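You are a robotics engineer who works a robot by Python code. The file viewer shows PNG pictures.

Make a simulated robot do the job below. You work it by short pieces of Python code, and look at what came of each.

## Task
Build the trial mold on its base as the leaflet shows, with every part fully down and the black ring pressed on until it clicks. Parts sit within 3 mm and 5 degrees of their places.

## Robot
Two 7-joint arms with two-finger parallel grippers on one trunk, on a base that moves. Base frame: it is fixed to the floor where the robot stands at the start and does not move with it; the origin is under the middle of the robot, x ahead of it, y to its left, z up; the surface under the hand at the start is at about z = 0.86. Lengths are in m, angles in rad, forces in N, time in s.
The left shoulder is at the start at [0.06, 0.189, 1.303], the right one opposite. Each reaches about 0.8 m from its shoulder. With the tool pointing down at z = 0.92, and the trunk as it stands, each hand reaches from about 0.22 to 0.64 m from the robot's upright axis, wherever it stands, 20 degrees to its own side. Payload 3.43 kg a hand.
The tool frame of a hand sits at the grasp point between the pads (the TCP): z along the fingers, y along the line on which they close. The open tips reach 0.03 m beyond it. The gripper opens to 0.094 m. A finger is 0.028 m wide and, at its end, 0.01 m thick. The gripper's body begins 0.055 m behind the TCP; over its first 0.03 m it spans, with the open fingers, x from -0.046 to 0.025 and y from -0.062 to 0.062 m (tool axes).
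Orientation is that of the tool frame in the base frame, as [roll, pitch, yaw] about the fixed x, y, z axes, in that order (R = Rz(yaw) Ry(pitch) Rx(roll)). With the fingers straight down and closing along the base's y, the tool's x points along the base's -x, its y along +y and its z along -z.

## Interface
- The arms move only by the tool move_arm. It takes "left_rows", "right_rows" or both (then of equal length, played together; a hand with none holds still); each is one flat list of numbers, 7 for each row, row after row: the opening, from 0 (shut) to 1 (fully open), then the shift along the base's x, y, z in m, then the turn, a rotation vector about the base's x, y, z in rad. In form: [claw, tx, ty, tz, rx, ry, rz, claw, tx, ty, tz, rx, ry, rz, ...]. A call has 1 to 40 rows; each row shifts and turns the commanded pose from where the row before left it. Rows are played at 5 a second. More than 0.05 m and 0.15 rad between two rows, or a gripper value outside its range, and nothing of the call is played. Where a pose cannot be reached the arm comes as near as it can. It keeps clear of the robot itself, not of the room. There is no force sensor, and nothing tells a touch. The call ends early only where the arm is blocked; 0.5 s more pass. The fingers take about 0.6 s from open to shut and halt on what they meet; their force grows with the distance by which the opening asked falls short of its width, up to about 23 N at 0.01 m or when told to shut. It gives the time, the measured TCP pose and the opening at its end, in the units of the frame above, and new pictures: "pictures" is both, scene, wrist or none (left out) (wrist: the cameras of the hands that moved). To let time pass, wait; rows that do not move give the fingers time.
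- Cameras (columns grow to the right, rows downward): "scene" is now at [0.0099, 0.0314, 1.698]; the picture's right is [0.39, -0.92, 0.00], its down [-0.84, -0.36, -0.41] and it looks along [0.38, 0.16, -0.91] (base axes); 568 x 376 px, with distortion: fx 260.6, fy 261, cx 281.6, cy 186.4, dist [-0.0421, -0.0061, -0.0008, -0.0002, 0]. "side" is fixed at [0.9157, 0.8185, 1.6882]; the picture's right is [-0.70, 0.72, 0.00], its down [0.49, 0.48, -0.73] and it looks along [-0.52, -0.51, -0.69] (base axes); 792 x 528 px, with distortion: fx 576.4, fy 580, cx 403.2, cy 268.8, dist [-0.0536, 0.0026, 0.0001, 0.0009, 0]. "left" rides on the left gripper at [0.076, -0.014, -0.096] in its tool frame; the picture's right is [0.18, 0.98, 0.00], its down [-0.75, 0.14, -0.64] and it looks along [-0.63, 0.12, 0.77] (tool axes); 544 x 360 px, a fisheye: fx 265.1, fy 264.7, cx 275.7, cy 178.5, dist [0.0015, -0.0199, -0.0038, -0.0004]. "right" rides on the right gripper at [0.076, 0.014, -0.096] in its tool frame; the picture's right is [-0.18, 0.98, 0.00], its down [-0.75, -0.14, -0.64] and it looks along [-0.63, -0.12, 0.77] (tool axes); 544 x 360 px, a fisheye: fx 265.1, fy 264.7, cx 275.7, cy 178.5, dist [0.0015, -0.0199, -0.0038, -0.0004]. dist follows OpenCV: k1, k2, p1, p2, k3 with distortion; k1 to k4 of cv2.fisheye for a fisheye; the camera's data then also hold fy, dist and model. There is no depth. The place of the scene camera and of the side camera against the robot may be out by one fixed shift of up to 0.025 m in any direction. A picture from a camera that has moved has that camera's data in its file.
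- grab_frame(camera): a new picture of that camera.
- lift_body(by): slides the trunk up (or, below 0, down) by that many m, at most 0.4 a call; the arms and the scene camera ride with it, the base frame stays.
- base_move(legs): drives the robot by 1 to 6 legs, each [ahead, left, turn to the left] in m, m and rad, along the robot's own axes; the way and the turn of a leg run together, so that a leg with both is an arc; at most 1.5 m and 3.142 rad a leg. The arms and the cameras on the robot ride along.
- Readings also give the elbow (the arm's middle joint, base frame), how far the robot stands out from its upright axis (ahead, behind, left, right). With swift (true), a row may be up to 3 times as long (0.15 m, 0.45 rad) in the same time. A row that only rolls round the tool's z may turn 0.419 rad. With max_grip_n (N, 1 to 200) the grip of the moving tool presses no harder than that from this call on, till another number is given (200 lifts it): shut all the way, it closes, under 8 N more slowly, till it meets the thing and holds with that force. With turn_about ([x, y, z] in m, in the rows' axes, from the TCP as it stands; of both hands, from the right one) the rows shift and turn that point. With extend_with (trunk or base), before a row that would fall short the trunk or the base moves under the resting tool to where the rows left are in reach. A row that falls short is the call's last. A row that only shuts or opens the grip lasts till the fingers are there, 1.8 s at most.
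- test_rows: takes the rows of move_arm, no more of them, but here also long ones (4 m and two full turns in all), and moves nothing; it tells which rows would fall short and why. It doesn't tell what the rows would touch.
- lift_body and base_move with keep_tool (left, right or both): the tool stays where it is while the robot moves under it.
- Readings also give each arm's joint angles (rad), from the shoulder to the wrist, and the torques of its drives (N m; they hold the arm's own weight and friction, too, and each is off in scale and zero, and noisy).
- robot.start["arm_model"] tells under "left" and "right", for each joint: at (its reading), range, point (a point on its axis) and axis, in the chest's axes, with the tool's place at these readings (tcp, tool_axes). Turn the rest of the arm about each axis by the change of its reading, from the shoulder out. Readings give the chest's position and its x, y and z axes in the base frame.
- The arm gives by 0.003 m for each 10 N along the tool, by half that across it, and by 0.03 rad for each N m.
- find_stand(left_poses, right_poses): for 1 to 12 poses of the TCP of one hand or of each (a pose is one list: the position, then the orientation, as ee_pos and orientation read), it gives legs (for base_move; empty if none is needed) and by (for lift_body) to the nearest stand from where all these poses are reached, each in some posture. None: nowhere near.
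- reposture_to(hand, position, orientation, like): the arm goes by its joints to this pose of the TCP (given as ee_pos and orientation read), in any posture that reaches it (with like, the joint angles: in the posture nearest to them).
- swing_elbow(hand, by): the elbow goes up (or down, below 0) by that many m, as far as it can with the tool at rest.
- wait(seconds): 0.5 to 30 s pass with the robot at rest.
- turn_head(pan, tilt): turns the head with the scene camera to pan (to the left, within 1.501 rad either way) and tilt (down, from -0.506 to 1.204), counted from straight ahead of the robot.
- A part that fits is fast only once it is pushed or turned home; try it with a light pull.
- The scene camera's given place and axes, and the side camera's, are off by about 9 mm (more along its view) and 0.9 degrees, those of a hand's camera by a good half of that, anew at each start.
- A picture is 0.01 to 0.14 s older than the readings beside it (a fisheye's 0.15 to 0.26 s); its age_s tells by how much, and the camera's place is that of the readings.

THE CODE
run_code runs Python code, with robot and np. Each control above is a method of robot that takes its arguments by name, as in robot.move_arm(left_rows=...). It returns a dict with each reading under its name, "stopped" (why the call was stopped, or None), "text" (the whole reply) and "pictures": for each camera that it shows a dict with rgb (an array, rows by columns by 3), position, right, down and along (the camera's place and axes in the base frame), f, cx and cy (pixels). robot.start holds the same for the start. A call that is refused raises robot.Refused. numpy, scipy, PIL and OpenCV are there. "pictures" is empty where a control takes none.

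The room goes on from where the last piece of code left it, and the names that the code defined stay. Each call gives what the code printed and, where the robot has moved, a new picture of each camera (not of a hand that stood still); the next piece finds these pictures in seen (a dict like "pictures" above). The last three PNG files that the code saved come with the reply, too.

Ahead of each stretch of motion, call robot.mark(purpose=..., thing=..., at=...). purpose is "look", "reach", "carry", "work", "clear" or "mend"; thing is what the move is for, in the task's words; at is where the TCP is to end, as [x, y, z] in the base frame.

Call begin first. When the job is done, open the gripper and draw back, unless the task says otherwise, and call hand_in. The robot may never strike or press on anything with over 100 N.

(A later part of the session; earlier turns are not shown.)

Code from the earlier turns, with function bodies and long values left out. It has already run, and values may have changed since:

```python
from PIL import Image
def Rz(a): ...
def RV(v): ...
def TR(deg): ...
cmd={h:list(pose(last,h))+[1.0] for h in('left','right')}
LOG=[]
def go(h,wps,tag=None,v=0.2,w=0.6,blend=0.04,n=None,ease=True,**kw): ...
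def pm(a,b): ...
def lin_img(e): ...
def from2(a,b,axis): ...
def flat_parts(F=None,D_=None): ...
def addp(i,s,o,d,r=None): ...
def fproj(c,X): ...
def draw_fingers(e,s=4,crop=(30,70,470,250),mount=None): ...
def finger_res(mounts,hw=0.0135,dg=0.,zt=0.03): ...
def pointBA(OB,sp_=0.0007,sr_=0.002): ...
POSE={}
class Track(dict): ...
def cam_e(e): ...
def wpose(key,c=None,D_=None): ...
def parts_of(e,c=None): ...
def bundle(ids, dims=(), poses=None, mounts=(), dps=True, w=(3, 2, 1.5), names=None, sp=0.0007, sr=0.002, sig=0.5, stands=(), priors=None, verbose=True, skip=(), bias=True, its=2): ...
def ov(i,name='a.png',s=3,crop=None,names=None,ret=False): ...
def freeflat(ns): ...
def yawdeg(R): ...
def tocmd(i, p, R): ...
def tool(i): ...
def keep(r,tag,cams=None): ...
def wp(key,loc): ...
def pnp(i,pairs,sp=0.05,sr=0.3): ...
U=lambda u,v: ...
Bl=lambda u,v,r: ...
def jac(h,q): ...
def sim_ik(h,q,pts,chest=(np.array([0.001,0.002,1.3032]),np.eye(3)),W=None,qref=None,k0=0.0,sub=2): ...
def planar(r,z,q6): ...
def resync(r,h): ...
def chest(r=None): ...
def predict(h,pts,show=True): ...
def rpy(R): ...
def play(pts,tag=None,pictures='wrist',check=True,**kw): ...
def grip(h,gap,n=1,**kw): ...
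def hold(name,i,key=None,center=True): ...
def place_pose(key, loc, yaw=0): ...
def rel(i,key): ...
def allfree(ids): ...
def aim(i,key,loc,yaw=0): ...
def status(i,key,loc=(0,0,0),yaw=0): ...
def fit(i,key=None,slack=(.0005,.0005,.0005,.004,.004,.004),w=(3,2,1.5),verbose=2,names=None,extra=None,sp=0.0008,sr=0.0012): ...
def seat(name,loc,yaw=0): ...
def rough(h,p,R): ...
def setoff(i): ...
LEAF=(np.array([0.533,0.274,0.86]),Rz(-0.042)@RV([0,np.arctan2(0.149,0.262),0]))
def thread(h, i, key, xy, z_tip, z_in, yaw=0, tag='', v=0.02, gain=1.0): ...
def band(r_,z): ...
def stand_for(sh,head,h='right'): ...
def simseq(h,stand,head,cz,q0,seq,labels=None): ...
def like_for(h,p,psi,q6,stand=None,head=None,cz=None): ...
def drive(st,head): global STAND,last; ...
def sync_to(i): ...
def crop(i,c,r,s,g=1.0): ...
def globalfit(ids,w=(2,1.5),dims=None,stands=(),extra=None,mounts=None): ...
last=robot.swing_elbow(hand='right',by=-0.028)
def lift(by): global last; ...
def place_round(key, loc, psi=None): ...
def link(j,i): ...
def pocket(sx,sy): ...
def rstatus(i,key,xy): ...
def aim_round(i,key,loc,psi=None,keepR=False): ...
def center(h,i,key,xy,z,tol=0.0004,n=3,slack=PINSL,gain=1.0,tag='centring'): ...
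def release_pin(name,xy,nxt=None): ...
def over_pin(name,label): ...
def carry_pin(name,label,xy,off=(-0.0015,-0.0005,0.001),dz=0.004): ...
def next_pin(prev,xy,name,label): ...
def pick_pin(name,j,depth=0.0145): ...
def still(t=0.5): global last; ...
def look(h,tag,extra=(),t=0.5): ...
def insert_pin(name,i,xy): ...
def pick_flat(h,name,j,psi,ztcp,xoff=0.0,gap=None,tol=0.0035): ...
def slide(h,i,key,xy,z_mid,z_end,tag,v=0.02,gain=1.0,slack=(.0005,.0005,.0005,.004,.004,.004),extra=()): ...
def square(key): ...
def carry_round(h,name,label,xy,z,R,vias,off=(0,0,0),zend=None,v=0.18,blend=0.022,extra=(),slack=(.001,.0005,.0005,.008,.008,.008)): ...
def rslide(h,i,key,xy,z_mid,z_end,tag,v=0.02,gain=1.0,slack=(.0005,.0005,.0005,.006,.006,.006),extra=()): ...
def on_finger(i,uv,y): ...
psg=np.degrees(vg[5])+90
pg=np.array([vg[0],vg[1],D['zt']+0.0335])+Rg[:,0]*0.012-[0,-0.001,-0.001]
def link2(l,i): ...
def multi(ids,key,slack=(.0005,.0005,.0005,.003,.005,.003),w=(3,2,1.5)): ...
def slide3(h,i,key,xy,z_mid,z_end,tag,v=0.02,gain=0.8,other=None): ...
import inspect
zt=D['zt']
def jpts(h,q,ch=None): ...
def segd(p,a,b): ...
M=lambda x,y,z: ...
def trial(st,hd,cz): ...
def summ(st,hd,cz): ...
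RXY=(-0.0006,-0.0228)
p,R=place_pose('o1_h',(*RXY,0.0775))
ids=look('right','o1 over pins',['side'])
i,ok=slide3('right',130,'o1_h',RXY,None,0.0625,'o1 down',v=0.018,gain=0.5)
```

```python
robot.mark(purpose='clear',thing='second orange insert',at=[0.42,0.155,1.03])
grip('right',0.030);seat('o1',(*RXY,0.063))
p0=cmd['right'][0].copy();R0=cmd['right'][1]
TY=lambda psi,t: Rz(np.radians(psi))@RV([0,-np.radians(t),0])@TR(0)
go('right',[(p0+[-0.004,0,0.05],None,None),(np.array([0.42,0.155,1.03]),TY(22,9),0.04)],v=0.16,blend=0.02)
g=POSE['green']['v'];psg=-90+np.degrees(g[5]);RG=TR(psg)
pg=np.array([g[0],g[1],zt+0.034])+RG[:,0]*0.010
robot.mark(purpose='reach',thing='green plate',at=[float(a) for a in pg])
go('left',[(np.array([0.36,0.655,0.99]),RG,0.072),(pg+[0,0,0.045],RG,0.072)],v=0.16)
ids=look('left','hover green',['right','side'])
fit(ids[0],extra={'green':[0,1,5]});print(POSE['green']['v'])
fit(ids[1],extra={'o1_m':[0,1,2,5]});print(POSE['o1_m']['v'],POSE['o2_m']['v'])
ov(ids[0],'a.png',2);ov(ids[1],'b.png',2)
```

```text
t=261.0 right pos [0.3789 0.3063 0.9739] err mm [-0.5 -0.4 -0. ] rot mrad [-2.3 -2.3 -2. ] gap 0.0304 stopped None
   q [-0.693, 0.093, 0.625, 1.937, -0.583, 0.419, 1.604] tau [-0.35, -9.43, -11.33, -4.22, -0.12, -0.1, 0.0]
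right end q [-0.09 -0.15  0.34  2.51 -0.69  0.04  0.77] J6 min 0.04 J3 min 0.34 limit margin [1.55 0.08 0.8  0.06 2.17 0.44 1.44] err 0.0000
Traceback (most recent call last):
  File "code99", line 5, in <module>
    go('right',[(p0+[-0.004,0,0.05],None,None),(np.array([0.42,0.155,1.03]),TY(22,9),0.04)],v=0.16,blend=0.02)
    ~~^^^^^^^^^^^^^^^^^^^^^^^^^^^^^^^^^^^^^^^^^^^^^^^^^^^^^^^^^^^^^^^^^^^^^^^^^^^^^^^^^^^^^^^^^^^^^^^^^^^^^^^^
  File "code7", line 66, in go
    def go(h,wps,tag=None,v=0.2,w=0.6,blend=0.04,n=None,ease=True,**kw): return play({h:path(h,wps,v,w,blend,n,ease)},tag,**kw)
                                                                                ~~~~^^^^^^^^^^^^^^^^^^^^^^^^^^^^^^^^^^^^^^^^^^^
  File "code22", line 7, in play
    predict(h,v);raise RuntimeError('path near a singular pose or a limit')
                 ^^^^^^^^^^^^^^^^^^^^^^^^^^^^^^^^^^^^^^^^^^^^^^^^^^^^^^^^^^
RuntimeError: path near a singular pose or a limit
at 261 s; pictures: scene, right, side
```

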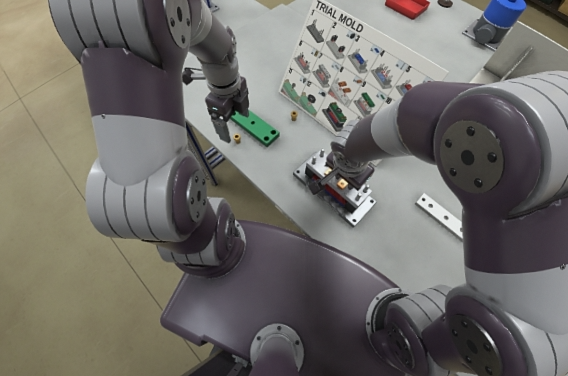

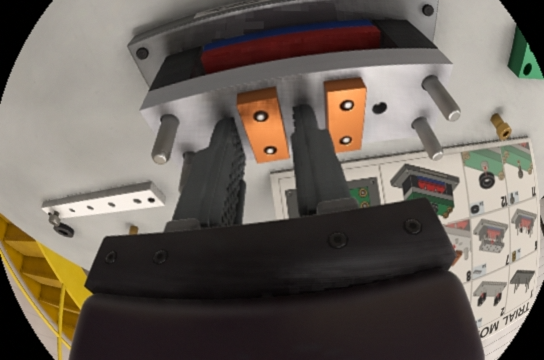

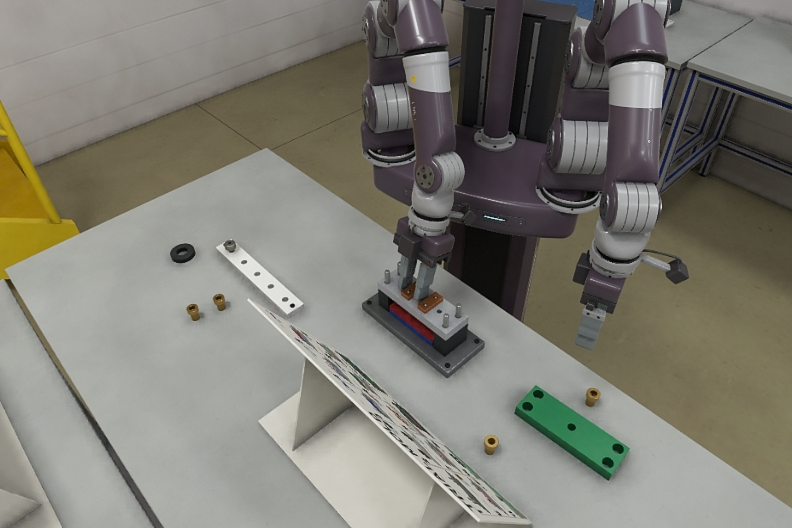

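```python
import types,builtins
used={}
def names(co):
    s=set(co.co_names)
    for k in co.co_consts:
        if isinstance(k,types.CodeType): s|=names(k)
    return s
for n_,f_ in list(globals().items()):
    if isinstance(f_,types.FunctionType) and f_.__globals__ is globals():
        for a_ in names(f_.__code__):
            if a_ in globals() and not isinstance(globals()[a_],(types.FunctionType,types.ModuleType)): used.setdefault(a_,[]).append(n_)
for k_,v_ in sorted(used.items()): print(k_,v_[:6])
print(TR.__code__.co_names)
R0=np.diag([-1.,1,-1]);print(TR(0),TR(90))
qr=np.array(last['right_joint angles']);ql=np.array(last['left_joint angles'])
trial((0.052,0.2006),20,1.138)
```

```text
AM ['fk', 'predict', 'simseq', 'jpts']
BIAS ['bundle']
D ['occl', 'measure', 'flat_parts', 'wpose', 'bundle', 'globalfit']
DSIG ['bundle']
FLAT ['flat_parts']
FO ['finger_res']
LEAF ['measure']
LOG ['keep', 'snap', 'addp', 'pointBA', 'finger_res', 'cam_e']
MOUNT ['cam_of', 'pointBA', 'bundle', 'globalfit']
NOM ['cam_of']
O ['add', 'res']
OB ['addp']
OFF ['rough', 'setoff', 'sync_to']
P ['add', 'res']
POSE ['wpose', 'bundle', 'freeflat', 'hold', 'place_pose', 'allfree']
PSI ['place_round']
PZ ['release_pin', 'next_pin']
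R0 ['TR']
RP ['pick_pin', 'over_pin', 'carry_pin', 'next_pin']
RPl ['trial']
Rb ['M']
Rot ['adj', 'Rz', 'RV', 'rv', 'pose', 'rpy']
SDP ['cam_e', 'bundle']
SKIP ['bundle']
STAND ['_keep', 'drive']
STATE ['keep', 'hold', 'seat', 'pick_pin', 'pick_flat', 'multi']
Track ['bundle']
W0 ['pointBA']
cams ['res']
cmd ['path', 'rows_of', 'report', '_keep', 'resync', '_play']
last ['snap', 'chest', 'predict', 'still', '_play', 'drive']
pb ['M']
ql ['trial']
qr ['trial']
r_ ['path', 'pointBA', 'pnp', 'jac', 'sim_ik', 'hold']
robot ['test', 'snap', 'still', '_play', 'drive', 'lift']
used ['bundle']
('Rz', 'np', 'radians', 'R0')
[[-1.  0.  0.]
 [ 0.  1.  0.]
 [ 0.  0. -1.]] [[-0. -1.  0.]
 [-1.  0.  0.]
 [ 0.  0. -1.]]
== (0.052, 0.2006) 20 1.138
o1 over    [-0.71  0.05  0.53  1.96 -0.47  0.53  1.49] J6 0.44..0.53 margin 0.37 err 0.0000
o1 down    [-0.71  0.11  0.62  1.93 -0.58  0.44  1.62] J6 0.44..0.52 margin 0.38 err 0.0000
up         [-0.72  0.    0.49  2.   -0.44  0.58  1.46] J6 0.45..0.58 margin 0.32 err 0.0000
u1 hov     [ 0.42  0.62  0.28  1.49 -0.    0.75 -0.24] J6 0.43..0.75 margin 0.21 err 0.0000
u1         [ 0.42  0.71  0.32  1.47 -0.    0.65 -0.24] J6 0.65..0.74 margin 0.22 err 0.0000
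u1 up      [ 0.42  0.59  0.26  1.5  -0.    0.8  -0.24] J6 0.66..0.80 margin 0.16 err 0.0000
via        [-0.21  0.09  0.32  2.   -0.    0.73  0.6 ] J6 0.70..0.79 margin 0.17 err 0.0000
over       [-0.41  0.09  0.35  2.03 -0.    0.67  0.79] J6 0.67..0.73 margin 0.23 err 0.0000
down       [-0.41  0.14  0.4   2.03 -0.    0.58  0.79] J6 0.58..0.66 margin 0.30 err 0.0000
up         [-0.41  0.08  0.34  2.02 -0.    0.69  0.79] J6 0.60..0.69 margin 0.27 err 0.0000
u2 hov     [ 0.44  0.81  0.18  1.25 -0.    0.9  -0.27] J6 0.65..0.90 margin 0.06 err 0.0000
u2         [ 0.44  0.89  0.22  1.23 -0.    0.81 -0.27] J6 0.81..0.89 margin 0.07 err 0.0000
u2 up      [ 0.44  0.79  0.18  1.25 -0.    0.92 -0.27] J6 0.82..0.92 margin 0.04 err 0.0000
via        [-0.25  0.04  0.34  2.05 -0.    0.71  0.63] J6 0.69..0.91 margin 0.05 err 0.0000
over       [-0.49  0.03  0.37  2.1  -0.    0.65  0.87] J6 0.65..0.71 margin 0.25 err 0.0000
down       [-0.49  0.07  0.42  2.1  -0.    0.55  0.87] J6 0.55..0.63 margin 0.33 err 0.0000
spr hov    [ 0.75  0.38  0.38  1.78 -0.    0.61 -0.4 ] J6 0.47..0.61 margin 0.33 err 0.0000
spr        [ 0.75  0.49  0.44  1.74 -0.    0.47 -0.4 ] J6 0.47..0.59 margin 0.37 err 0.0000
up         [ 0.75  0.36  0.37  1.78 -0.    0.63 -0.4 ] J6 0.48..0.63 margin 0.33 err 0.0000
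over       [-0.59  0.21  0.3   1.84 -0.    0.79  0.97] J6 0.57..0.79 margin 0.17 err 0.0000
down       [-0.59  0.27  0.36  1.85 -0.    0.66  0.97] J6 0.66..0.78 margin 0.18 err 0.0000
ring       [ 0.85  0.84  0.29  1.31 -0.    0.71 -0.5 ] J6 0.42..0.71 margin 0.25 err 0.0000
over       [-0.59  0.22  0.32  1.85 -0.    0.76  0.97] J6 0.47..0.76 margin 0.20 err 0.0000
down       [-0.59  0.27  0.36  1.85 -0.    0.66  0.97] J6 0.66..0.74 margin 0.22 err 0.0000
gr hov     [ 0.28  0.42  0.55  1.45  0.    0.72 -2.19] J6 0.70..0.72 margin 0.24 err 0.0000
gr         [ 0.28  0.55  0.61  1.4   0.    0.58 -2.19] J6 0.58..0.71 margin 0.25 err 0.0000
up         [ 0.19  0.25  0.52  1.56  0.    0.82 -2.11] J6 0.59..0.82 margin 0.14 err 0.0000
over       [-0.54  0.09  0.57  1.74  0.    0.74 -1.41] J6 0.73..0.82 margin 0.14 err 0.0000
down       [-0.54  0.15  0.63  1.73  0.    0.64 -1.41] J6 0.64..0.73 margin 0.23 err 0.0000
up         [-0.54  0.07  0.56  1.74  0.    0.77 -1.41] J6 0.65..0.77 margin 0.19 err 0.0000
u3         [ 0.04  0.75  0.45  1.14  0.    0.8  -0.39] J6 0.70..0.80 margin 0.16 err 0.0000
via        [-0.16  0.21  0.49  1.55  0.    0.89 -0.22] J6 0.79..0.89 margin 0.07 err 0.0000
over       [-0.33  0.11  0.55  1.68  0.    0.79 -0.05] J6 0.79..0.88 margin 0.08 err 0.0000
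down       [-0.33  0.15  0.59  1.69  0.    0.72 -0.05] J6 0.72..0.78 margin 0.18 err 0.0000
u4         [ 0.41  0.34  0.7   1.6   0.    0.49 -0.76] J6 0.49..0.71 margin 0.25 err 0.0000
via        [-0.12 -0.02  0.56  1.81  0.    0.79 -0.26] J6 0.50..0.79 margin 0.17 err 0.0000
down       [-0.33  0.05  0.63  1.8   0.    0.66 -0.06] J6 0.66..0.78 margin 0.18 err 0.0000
at 261 s; pictures: none, as the robot has not moved
```

```python
p0=cmd['right'][0].copy()
go('right',[(p0+[-0.004,0,0.05],None,None),(np.array([0.40,0.155,1.03]),TR(15),0.04)],v=0.16,blend=0.02)
g=POSE['green']['v'];psg=-90+np.degrees(g[5]);RG=TR(psg)
pg=np.array([g[0],g[1],zt+0.034])+RG[:,0]*0.010
robot.mark(purpose='reach',thing='green plate',at=[float(a) for a in pg])
go('left',[(np.array([0.36,0.655,0.99]),RG,0.072),(pg+[0,0,0.045],RG,0.072)],v=0.16)
ids=look('left','hover green',['right','side'])
fit(ids[0],extra={'green':[0,1,5]});print(POSE['green']['v'])
fit(ids[1],extra={'o1_m':[0,1,2,5]});print(POSE['o1_m']['v'],POSE['o2_m']['v'])
ov(ids[0],'a.png',2);ov(ids[1],'b.png',2)
```

```text
t=263.4 right pos [0.4007 0.1542 1.0306] err mm [ 0.7 -0.8  0.6] rot mrad [ 2.1 -5.6 -1.2] gap 0.0401 stopped None
   q [-0.094, -0.098, 0.394, 2.229, 0.0, 0.611, 0.18] tau [-0.59, -6.47, -9.16, -4.48, -0.1, -0.11, 0.01]
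t=265.4 left pos [0.3843 0.6644 0.9367] err mm [ 1.4 -1.6 -1.6] rot mrad [2.9 4.6 0.1] gap 0.0723 stopped None
   q [0.311, 0.466, 0.593, 1.375, -0.007, 0.707, -2.204] tau [-1.39, -14.18, -9.5, -3.53, 0.15, -0.09, 0.0]
  pic 134 left hover green
  pic 135 right hover green
  pic 136 side hover green
134 left [-0.2 -0.2 -0.3 -0.   0.1  0. ] green:136/0.33 u4:43/0.15
pic 134 tool [0.3832 0.6657 0.9367] yaw -88.71 tilt mrad [1.6 3.8] vs cmd mm [ 0.3 -0.3 -1.6] [1.6 3.8 3.4] gap 0.0723
[0.3833 0.6558 0.     0.     0.     0.0218]
135 right [ 0.3  0.1 -1.2  0.3  1.1  0.8] base:235/0.27 k1:52/0.38 k2:24/0.33 red:47/0.82 blue:25/0.31 gray:168/0.16 green:48/0.14 o1:85/0.28 o2:107/0.30 rack:109/0.42 ring:59/0.14 u3:80/0.21 e1:16/0.19 e2:16/0.36 spr:44/0.49
pic 135 tool [0.4003 0.1543 1.0299] yaw 14.98 tilt mrad [ 0.4 -4.2] vs cmd mm [ 0.3 -0.7 -0.1] [ 0.4 -4.2 -0.4] gap 0.0401
[-0.0012 -0.0216  0.062   0.      0.     -0.0053] [-0.0005  0.0208  0.063   0.      0.      0.0004]
at 266 s; pictures: scene, right, left, side, a.png, b.png
```

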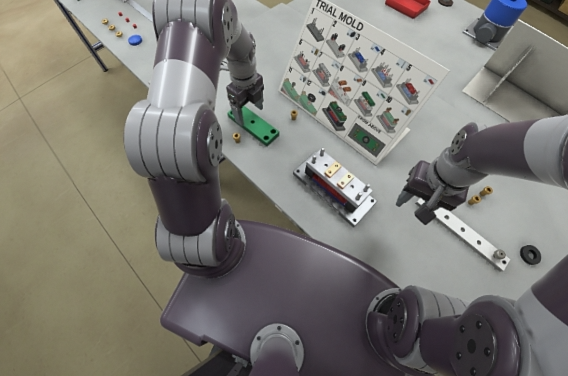

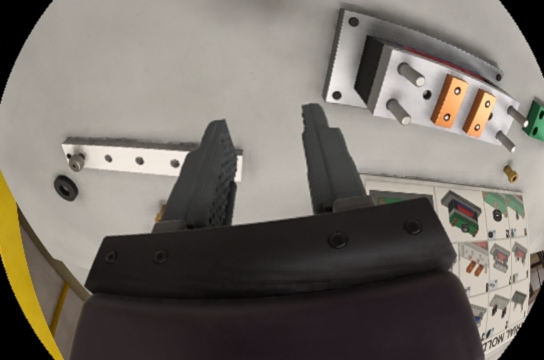

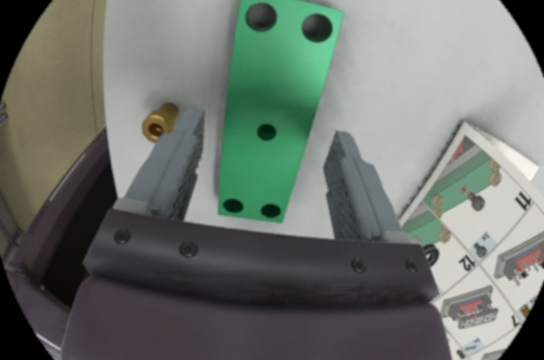

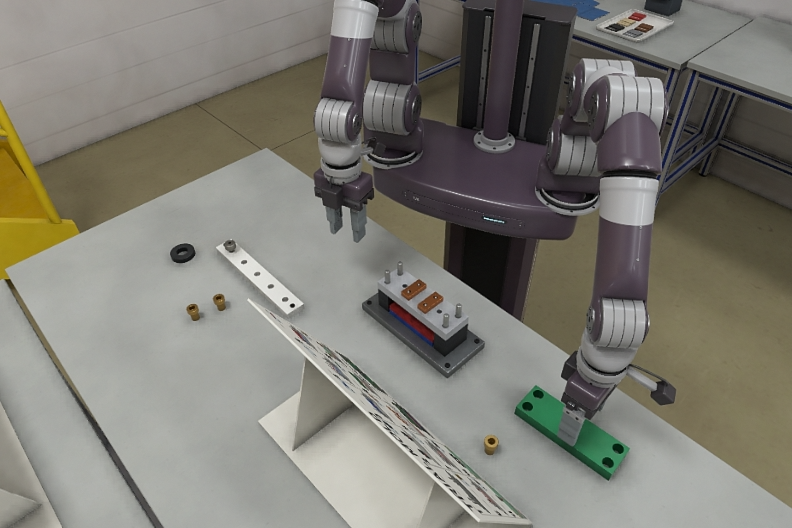

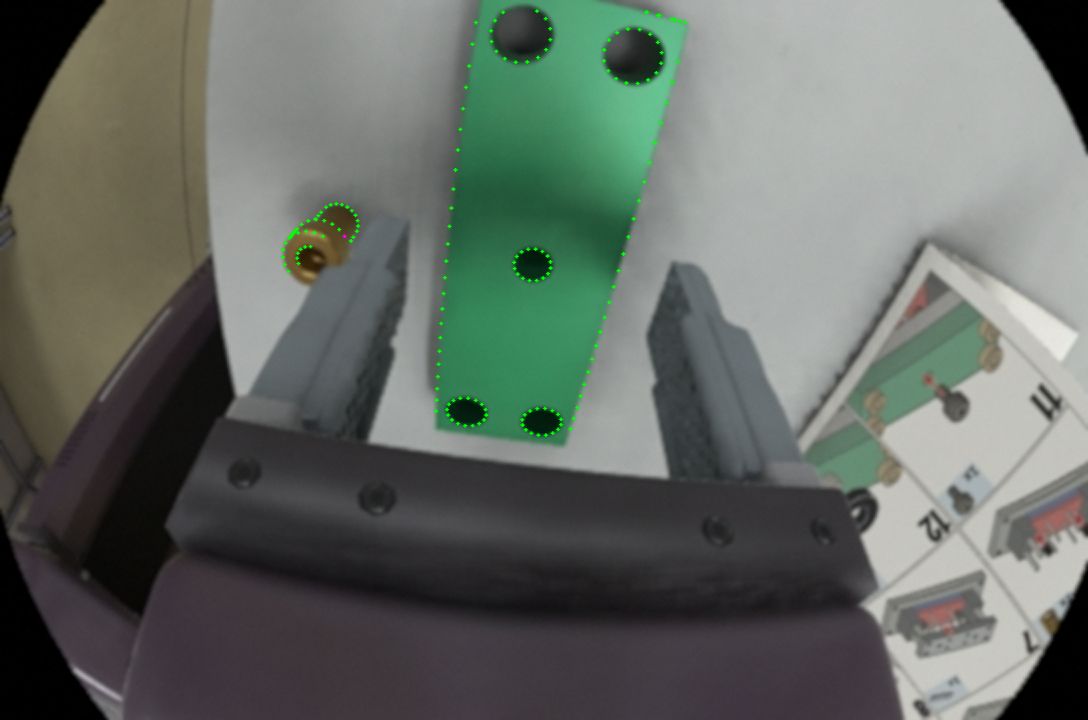

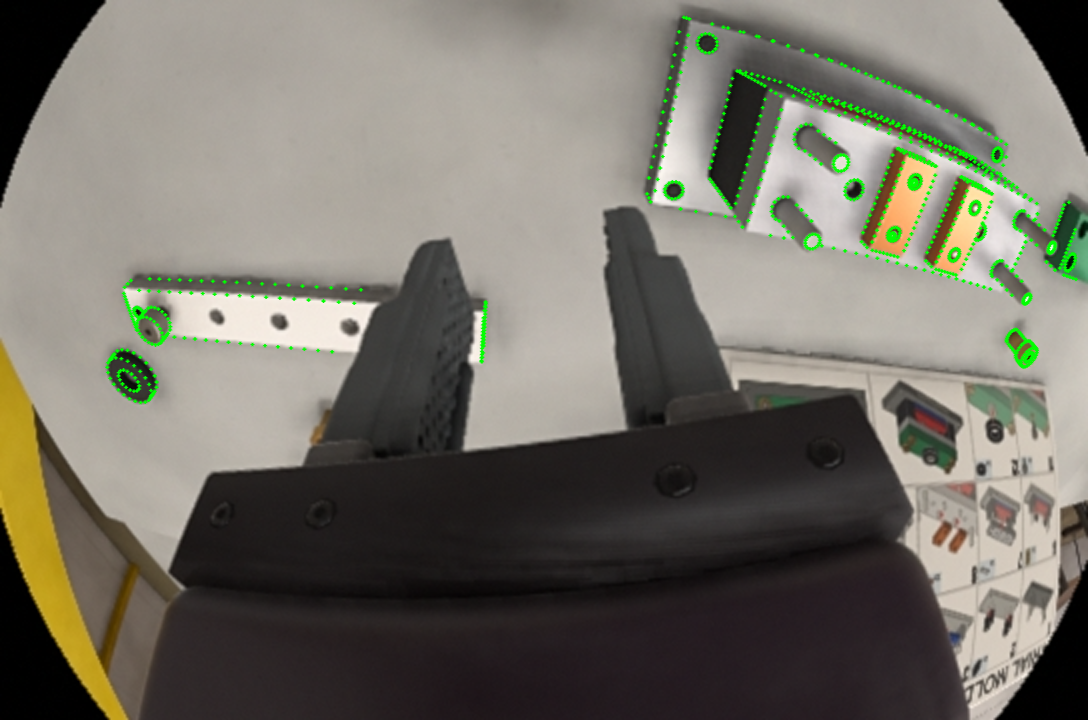

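```python
import cv2
print(LEAF if np.size(LEAF)<30 else type(LEAF))
def leafview(i,u0,u1,v0,v1,s=6000):
    A=np.array([0.533,0.274,0.861]);B=np.array([0.55,0.695,0.861]);T=np.array([0.683,0.269,1.12])
    eu=(A-B)/np.linalg.norm(A-B);ev=(T-A)/np.linalg.norm(T-A)
    U,V=np.meshgrid(np.arange(u0,u1,1/s),np.arange(v1,v0,-1/s));X=B+U[...,None]*eu+V[...,None]*ev
    uv=fproj(cam_e(LOG[i]),X.reshape(-1,3));uv=uv[0] if isinstance(uv,tuple) else uv;uv=np.asarray(uv).reshape(*U.shape,2).astype(np.float32)
    return cv2.remap(LOG[i]['rgb'],uv[...,0],uv[...,1],cv2.INTER_CUBIC)
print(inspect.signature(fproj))
from PIL import Image
Image.fromarray(leafview(126,0.15,0.43,0,0.17,4000)).save('a.png')
Image.fromarray(leafview(132,0.12,0.36,0,0.17,4500)).save('b.png')
Image.fromarray(leafview(120,0.0,0.24,0,0.17,4500)).save('c.png')
```

```text
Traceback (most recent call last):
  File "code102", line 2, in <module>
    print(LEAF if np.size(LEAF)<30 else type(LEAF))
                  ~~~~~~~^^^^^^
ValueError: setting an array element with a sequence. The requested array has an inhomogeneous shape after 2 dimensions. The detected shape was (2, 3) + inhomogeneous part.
at 266 s; pictures: none, as the robot has not moved
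```

```python
def leafview(i,u0,u1,v0,v1,s=6000):
    A=np.array([0.533,0.274,0.861]);B=np.array([0.55,0.695,0.861]);T=np.array([0.683,0.269,1.12])
    eu=(A-B)/np.linalg.norm(A-B);ev=(T-A)/np.linalg.norm(T-A)
    U,V=np.meshgrid(np.arange(u0,u1,1/s),np.arange(v1,v0,-1/s));X=B+U[...,None]*eu+V[...,None]*ev
    uv=fproj(cam_e(LOG[i]),X.reshape(-1,3));uv=uv[0] if isinstance(uv,tuple) else uv;uv=np.asarray(uv).reshape(*U.shape,2).astype(np.float32)
    return cv2.remap(LOG[i]['rgb'],uv[...,0],uv[...,1],cv2.INTER_CUBIC)
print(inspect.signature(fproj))
from PIL import Image
Image.fromarray(leafview(126,0.15,0.43,0,0.17,4000)).save('a.png')
Image.fromarray(leafview(132,0.12,0.36,0,0.17,4500)).save('b.png')
Image.fromarray(leafview(120,0.0,0.24,0,0.17,4500)).save('c.png')
```

```text
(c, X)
at 266 s; pictures: a.png, b.png, c.png
```

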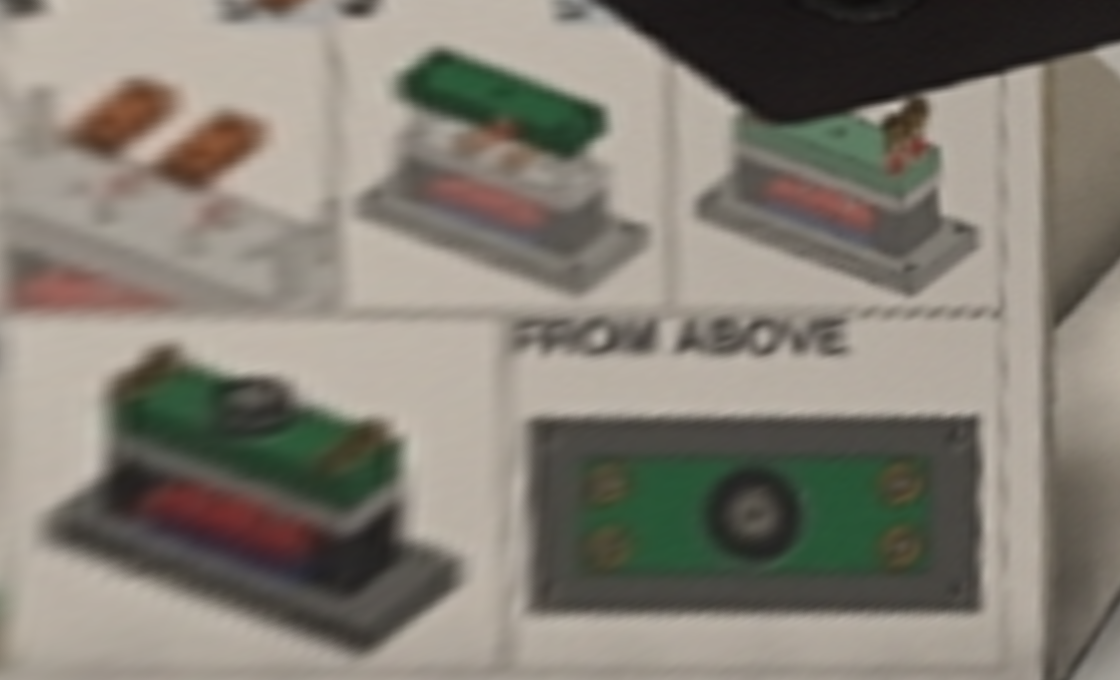

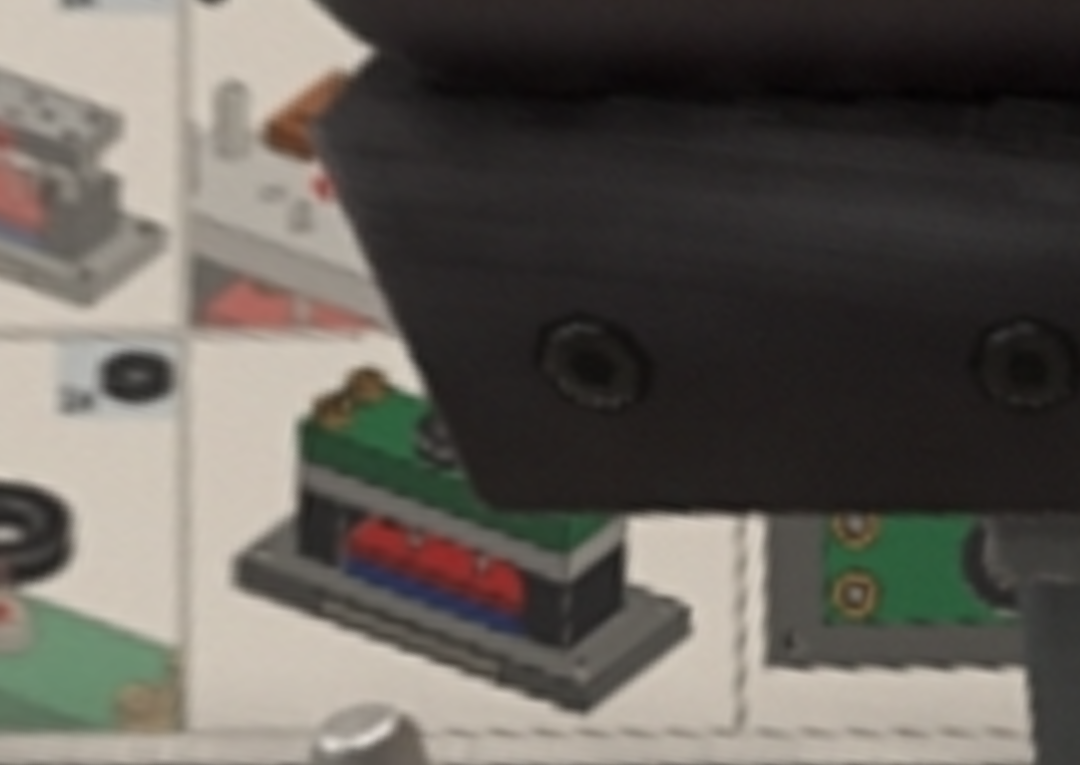

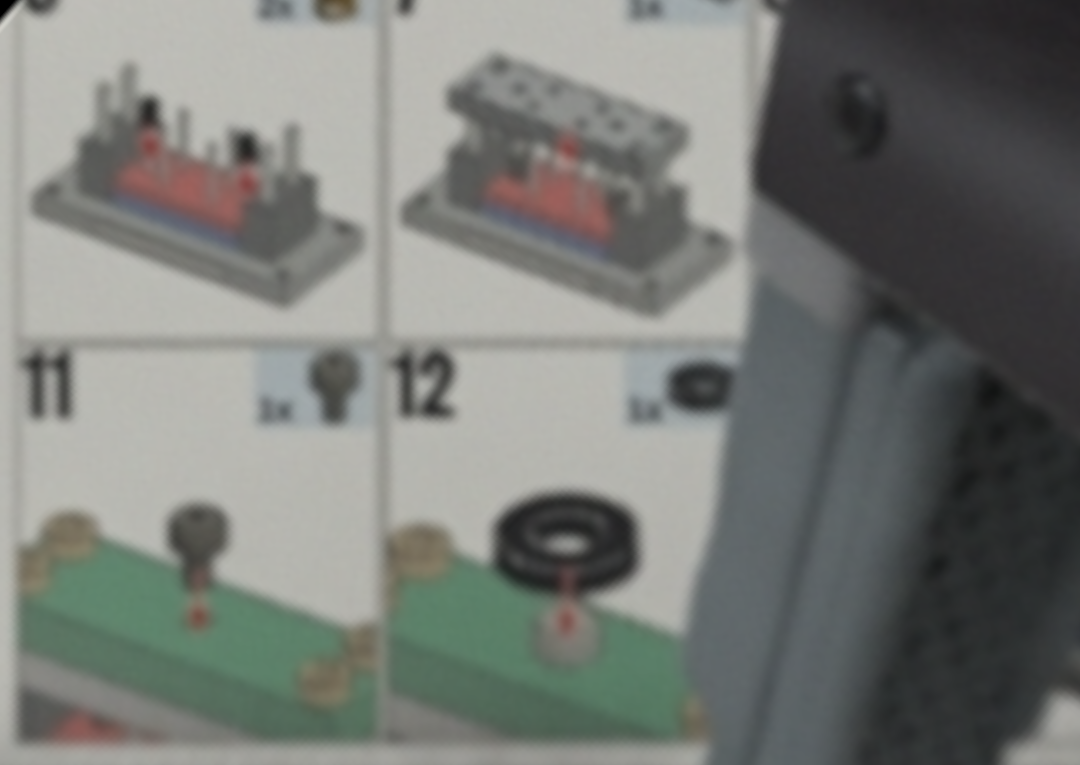

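```python
psg=-90+np.degrees(POSE['green']['v'][5])
i=pick_flat('left','green',134,psg,zt+0.0345,xoff=-0.009)
j=look('left','green gripped');fit(j,'green_h',slack=(.001,.001,.001,.01,.01,.01));print(POSE['green_h']['v'],last['left_finger_gap'])
ov(j,'a.png',2)
```

```text
t=267.5 left pos [0.3842 0.6638 0.8964] err mm [ 1.3 -1.3  1. ] rot mrad [ 2.9  4.7 -2.6] gap 0.0723 stopped None
   q [0.311, 0.548, 0.627, 1.342, -0.009, 0.621, -2.204] tau [-1.34, -14.35, -9.49, -3.36, 0.13, -0.13, -0.02]
  pic 137 left at green
137 left [-0.   0.4 -1.2  0.2 -0.  -0.1] green:90/0.54 u4:33/0.13
pic 137 tool [0.3827 0.6655 0.8954] yaw -88.69 tilt mrad [3.  3.6] vs cmd mm [-0.2  0.4  0. ] [3.  3.6 1.1] gap 0.0723
bottom in tool [-0.0093  0.0002  0.0361]
t=269.0 left pos [0.3841 0.6638 0.8965] err mm [ 1.2 -1.3  1.1] rot mrad [ 2.9  4.7 -2.6] gap 0.0578 stopped None
   q [0.312, 0.55, 0.627, 1.342, -0.007, 0.623, -2.206] tau [-1.44, -13.65, -9.69, -3.72, -0.13, 0.03, 0.1]
green_h [-0.0093  0.      0.0361]
  pic 138 left green gripped
138 left [ 0.2  0.6 -0.8  0.1 -0.1 -0.1] green:79/0.51 u4:57/0.18
pic 138 tool [0.3827 0.6658 0.8957] yaw -88.70 tilt mrad [1.3 3.6] vs cmd mm [-0.2  0.7  0.3] [1.3 3.6 0.8] gap 0.0578
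[-0.0093 -0.0002  0.0356 -0.0002 -0.0037  0.0042] 0.0578
at 270 s; pictures: scene, left, side, a.png
```

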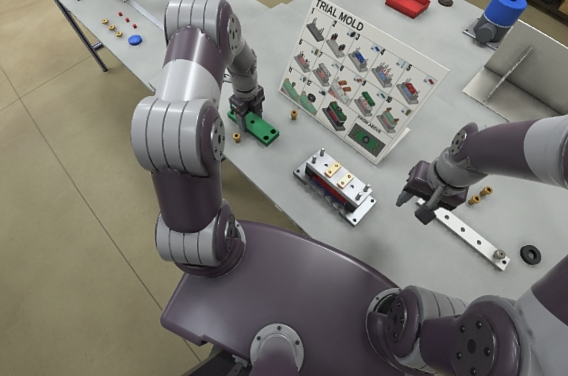

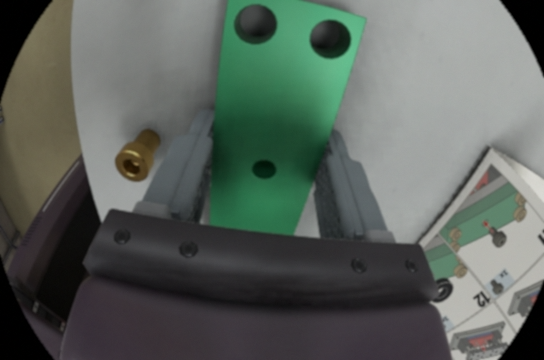

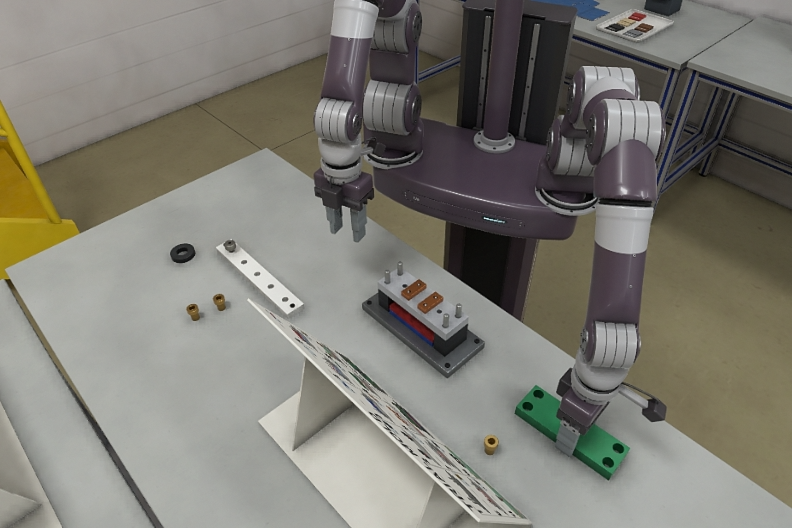

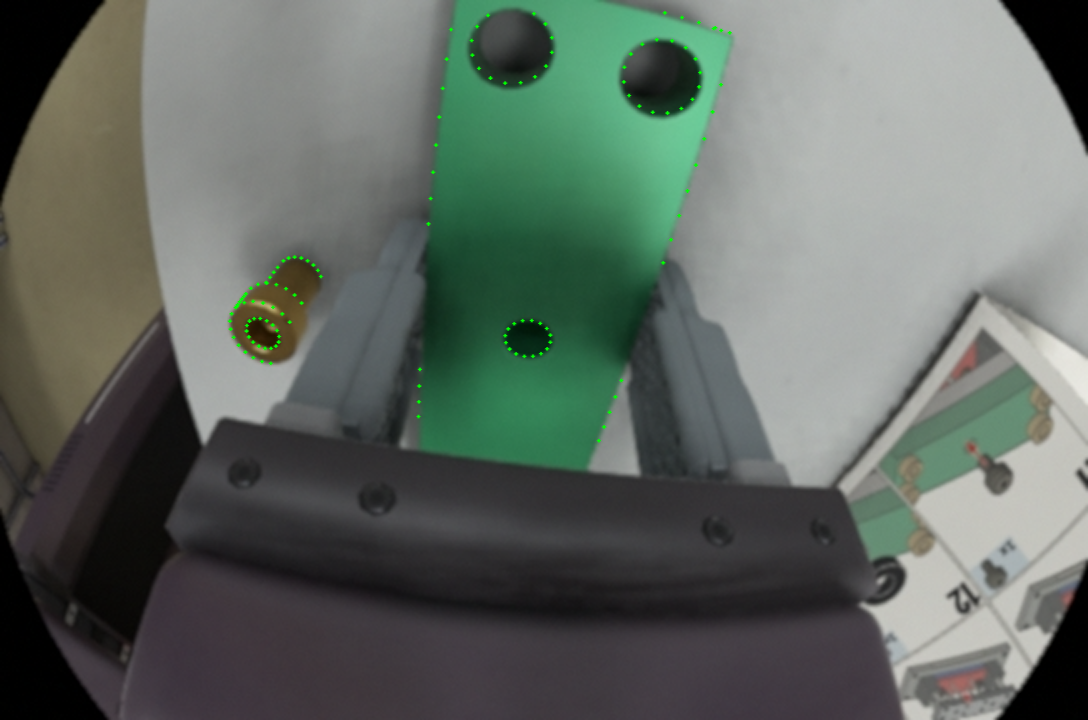

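```python
GXY=(-0.0003,-0.0004)
p,R=place_pose('green_h',(*GXY,0.096));print(p,yawdeg(R))
robot.mark(purpose='carry',thing='green plate',at=[float(p[0]),float(p[1]),float(p[2]-0.034)])
p0=cmd['left'][0].copy()
go('left',[(p0+[0,0,0.06],None,None),(np.array([p0[0],0.60,1.025]),R,None),(np.array([p[0],p[1]+0.03,1.025]),R,None),(p,R,None)],v=0.16,blend=0.03)
ids=look('left','green over pillars',['side','right']);link(ids[1],ids[0]);link2(ids[2],ids[0])
multi(ids,'green_h',slack=(.001,.0005,.001,.004,.03,.004),w=(6,4,2,1.5));status(ids[0],'green_h',(*GXY,0.096))
ov(ids[0],'a.png',2);ov(ids[2],'b.png',2);ov(ids[1],'c.png',5,(350,230,510,390))
```

```text
[0.3847 0.3379 1.0093] -91.83441573687256
t=273.3 left pos [0.3849 0.3377 1.0095] err mm [ 0.2 -0.2  0.2] rot mrad [-0.6  3.9 -2.8] gap 0.0578 stopped None
   q [-0.539, 0.077, 0.618, 1.719, -0.012, 0.735, -1.407] tau [-1.92, -11.7, -10.3, -4.45, 0.16, -0.08, 0.0]
  pic 139 left green over pillars
  pic 140 side green over pillars
  pic 141 right green over pillars
139 left [ 0.2 -0.6 -1.1 -0.1  0.1  0.2] green:85/0.67
140 side [ 0.  0. -0.  0. -0. -0.] base:158/0.34 k1:28/0.21 k2:44/0.25 red:49/0.30 blue:30/0.24 gray:100/0.18 green:123/0.08 o1:25/0.40 o2:41/0.30
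141 right [ 0.  -0.1 -0.7 -0.1  0.2 -0.1] base:144/0.38 k1:49/0.39 k2:23/0.36 red:41/1.12 blue:25/0.20 gray:95/0.22 green:172/0.20
pic 139 green_h: off mm [-0.44 -0.17 -0.07] rot mrad [9.  5.  1.1] in hand [-9.5 -0.1 35.9  1.7  3.4  2.4]
at 274 s; pictures: scene, left, side, a.png, b.png, c.png
```

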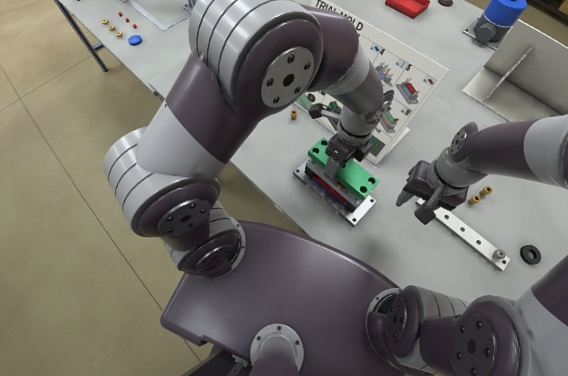

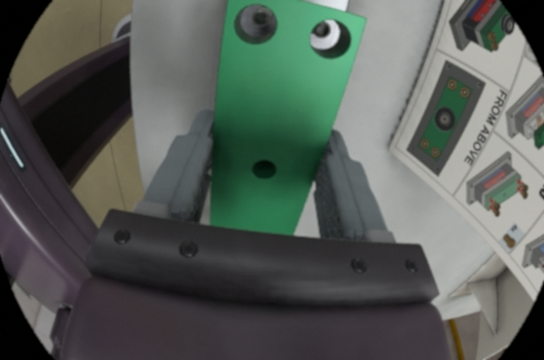

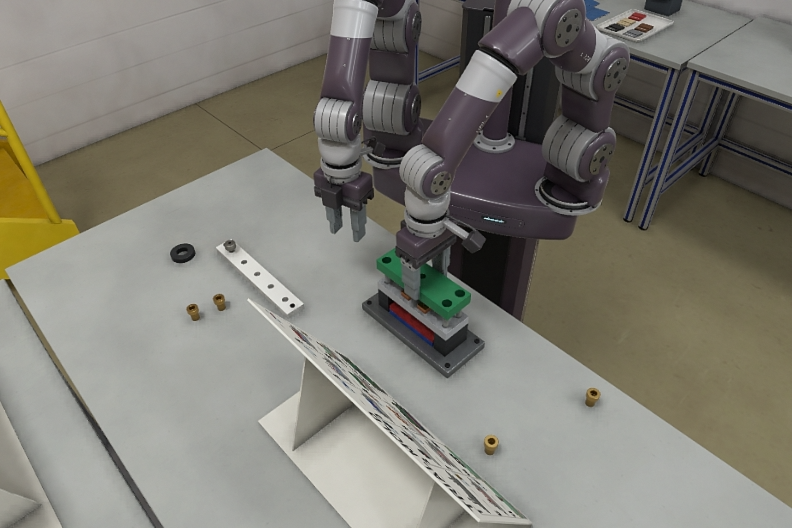

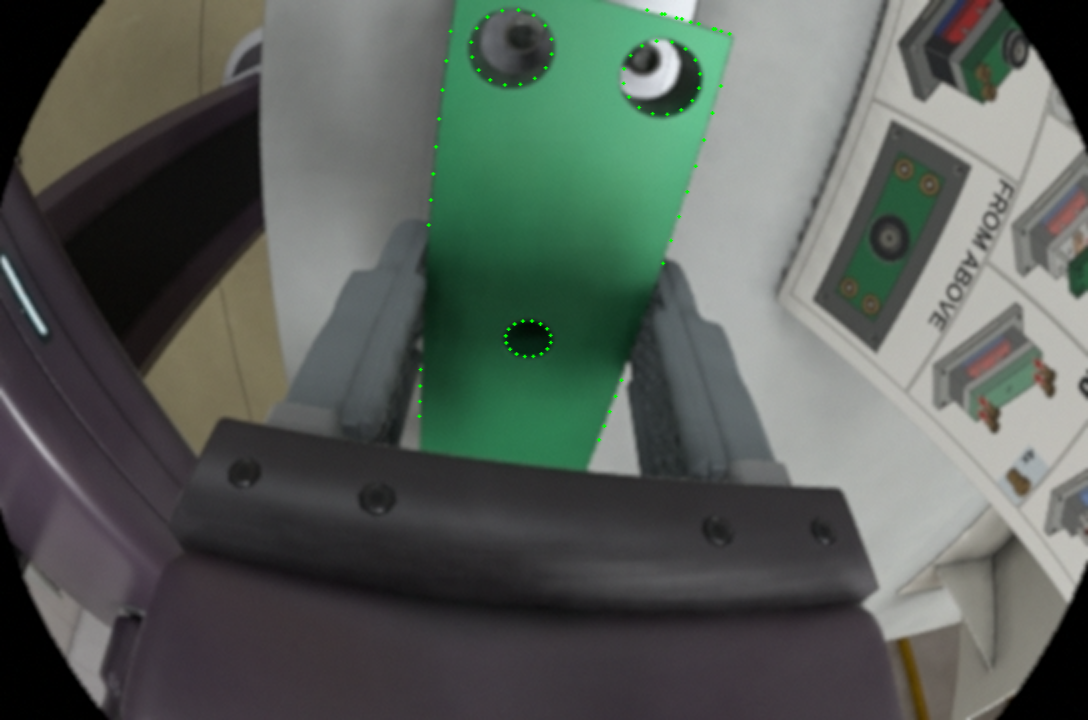

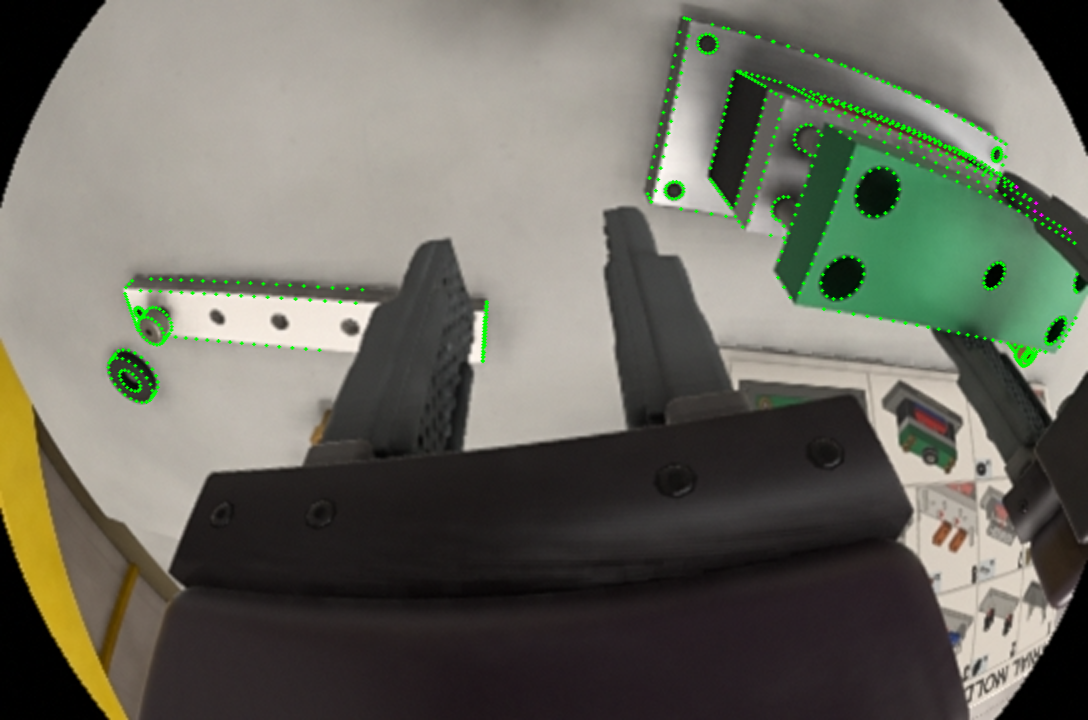

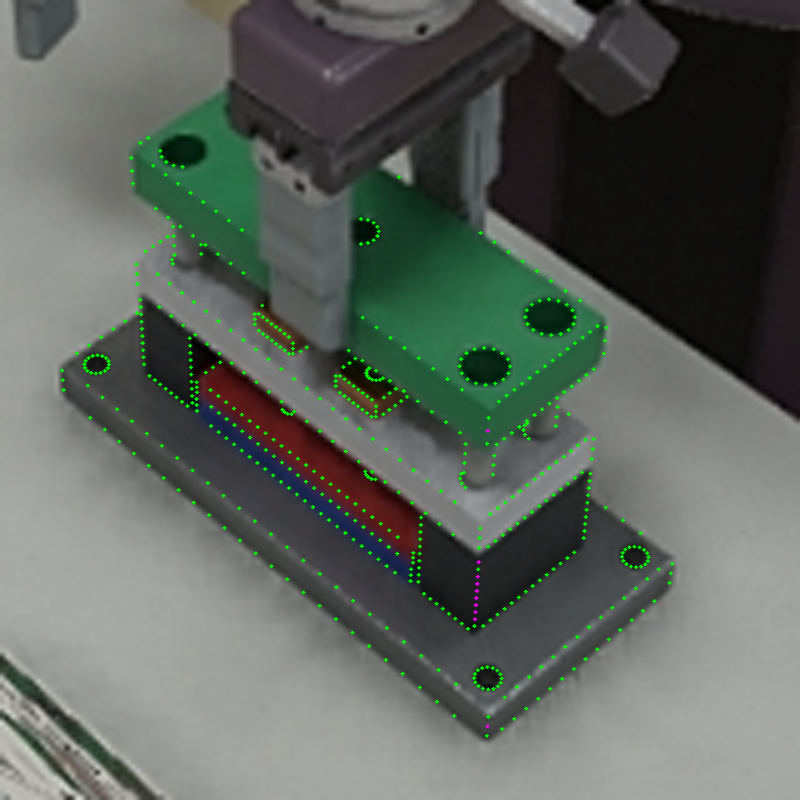

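```python
i,ok=slide3('left',139,'green_h',GXY,None,0.0745,'green at inserts',v=0.03,gain=0.7,other='right');print(ok)
ov(i,'a.png',2);ov(i+2,'b.png',4,(300,0,544,190))
```

```text
t=275.4 left pos [0.3856 0.3378 0.9881] err mm [ 0.6 -0.2  0.2] rot mrad [ 1.4  3.9 -2.8] gap 0.0578 stopped None
   q [-0.539, 0.115, 0.648, 1.71, -0.014, 0.675, -1.405] tau [-1.58, -12.04, -10.4, -4.38, 0.17, -0.05, -0.01]
  pic 142 left green at inserts
  pic 143 side green at inserts
  pic 144 right green at inserts
142 left [ 1.4 -0.1 -1.2 -0.   0.   0.3] base:11/1.28 green:85/0.54
143 side [ 0.  0. -0.  0. -0. -0.] base:141/0.34 k1:28/0.21 k2:47/0.24 red:50/0.33 blue:30/0.22 gray:80/0.17 green:123/0.09
144 right [-0.1 -0.1 -0.9 -0.  -0.  -0.2] base:138/0.33 k1:51/0.43 k2:6/0.13 red:39/1.21 blue:25/0.26 gray:74/0.29 green:183/0.23
pic 142 green_h: off mm [ 0.96 -0.59 -0.15] rot mrad [8.6 6.1 0.4] in hand [-9.5  0.  36.1  2.8  3.8  1.6]
slip [ 0.   0.2  0.2  1.1  0.3 -0.8]
True
at 276 s; pictures: scene, left, side, a.png, b.png
```

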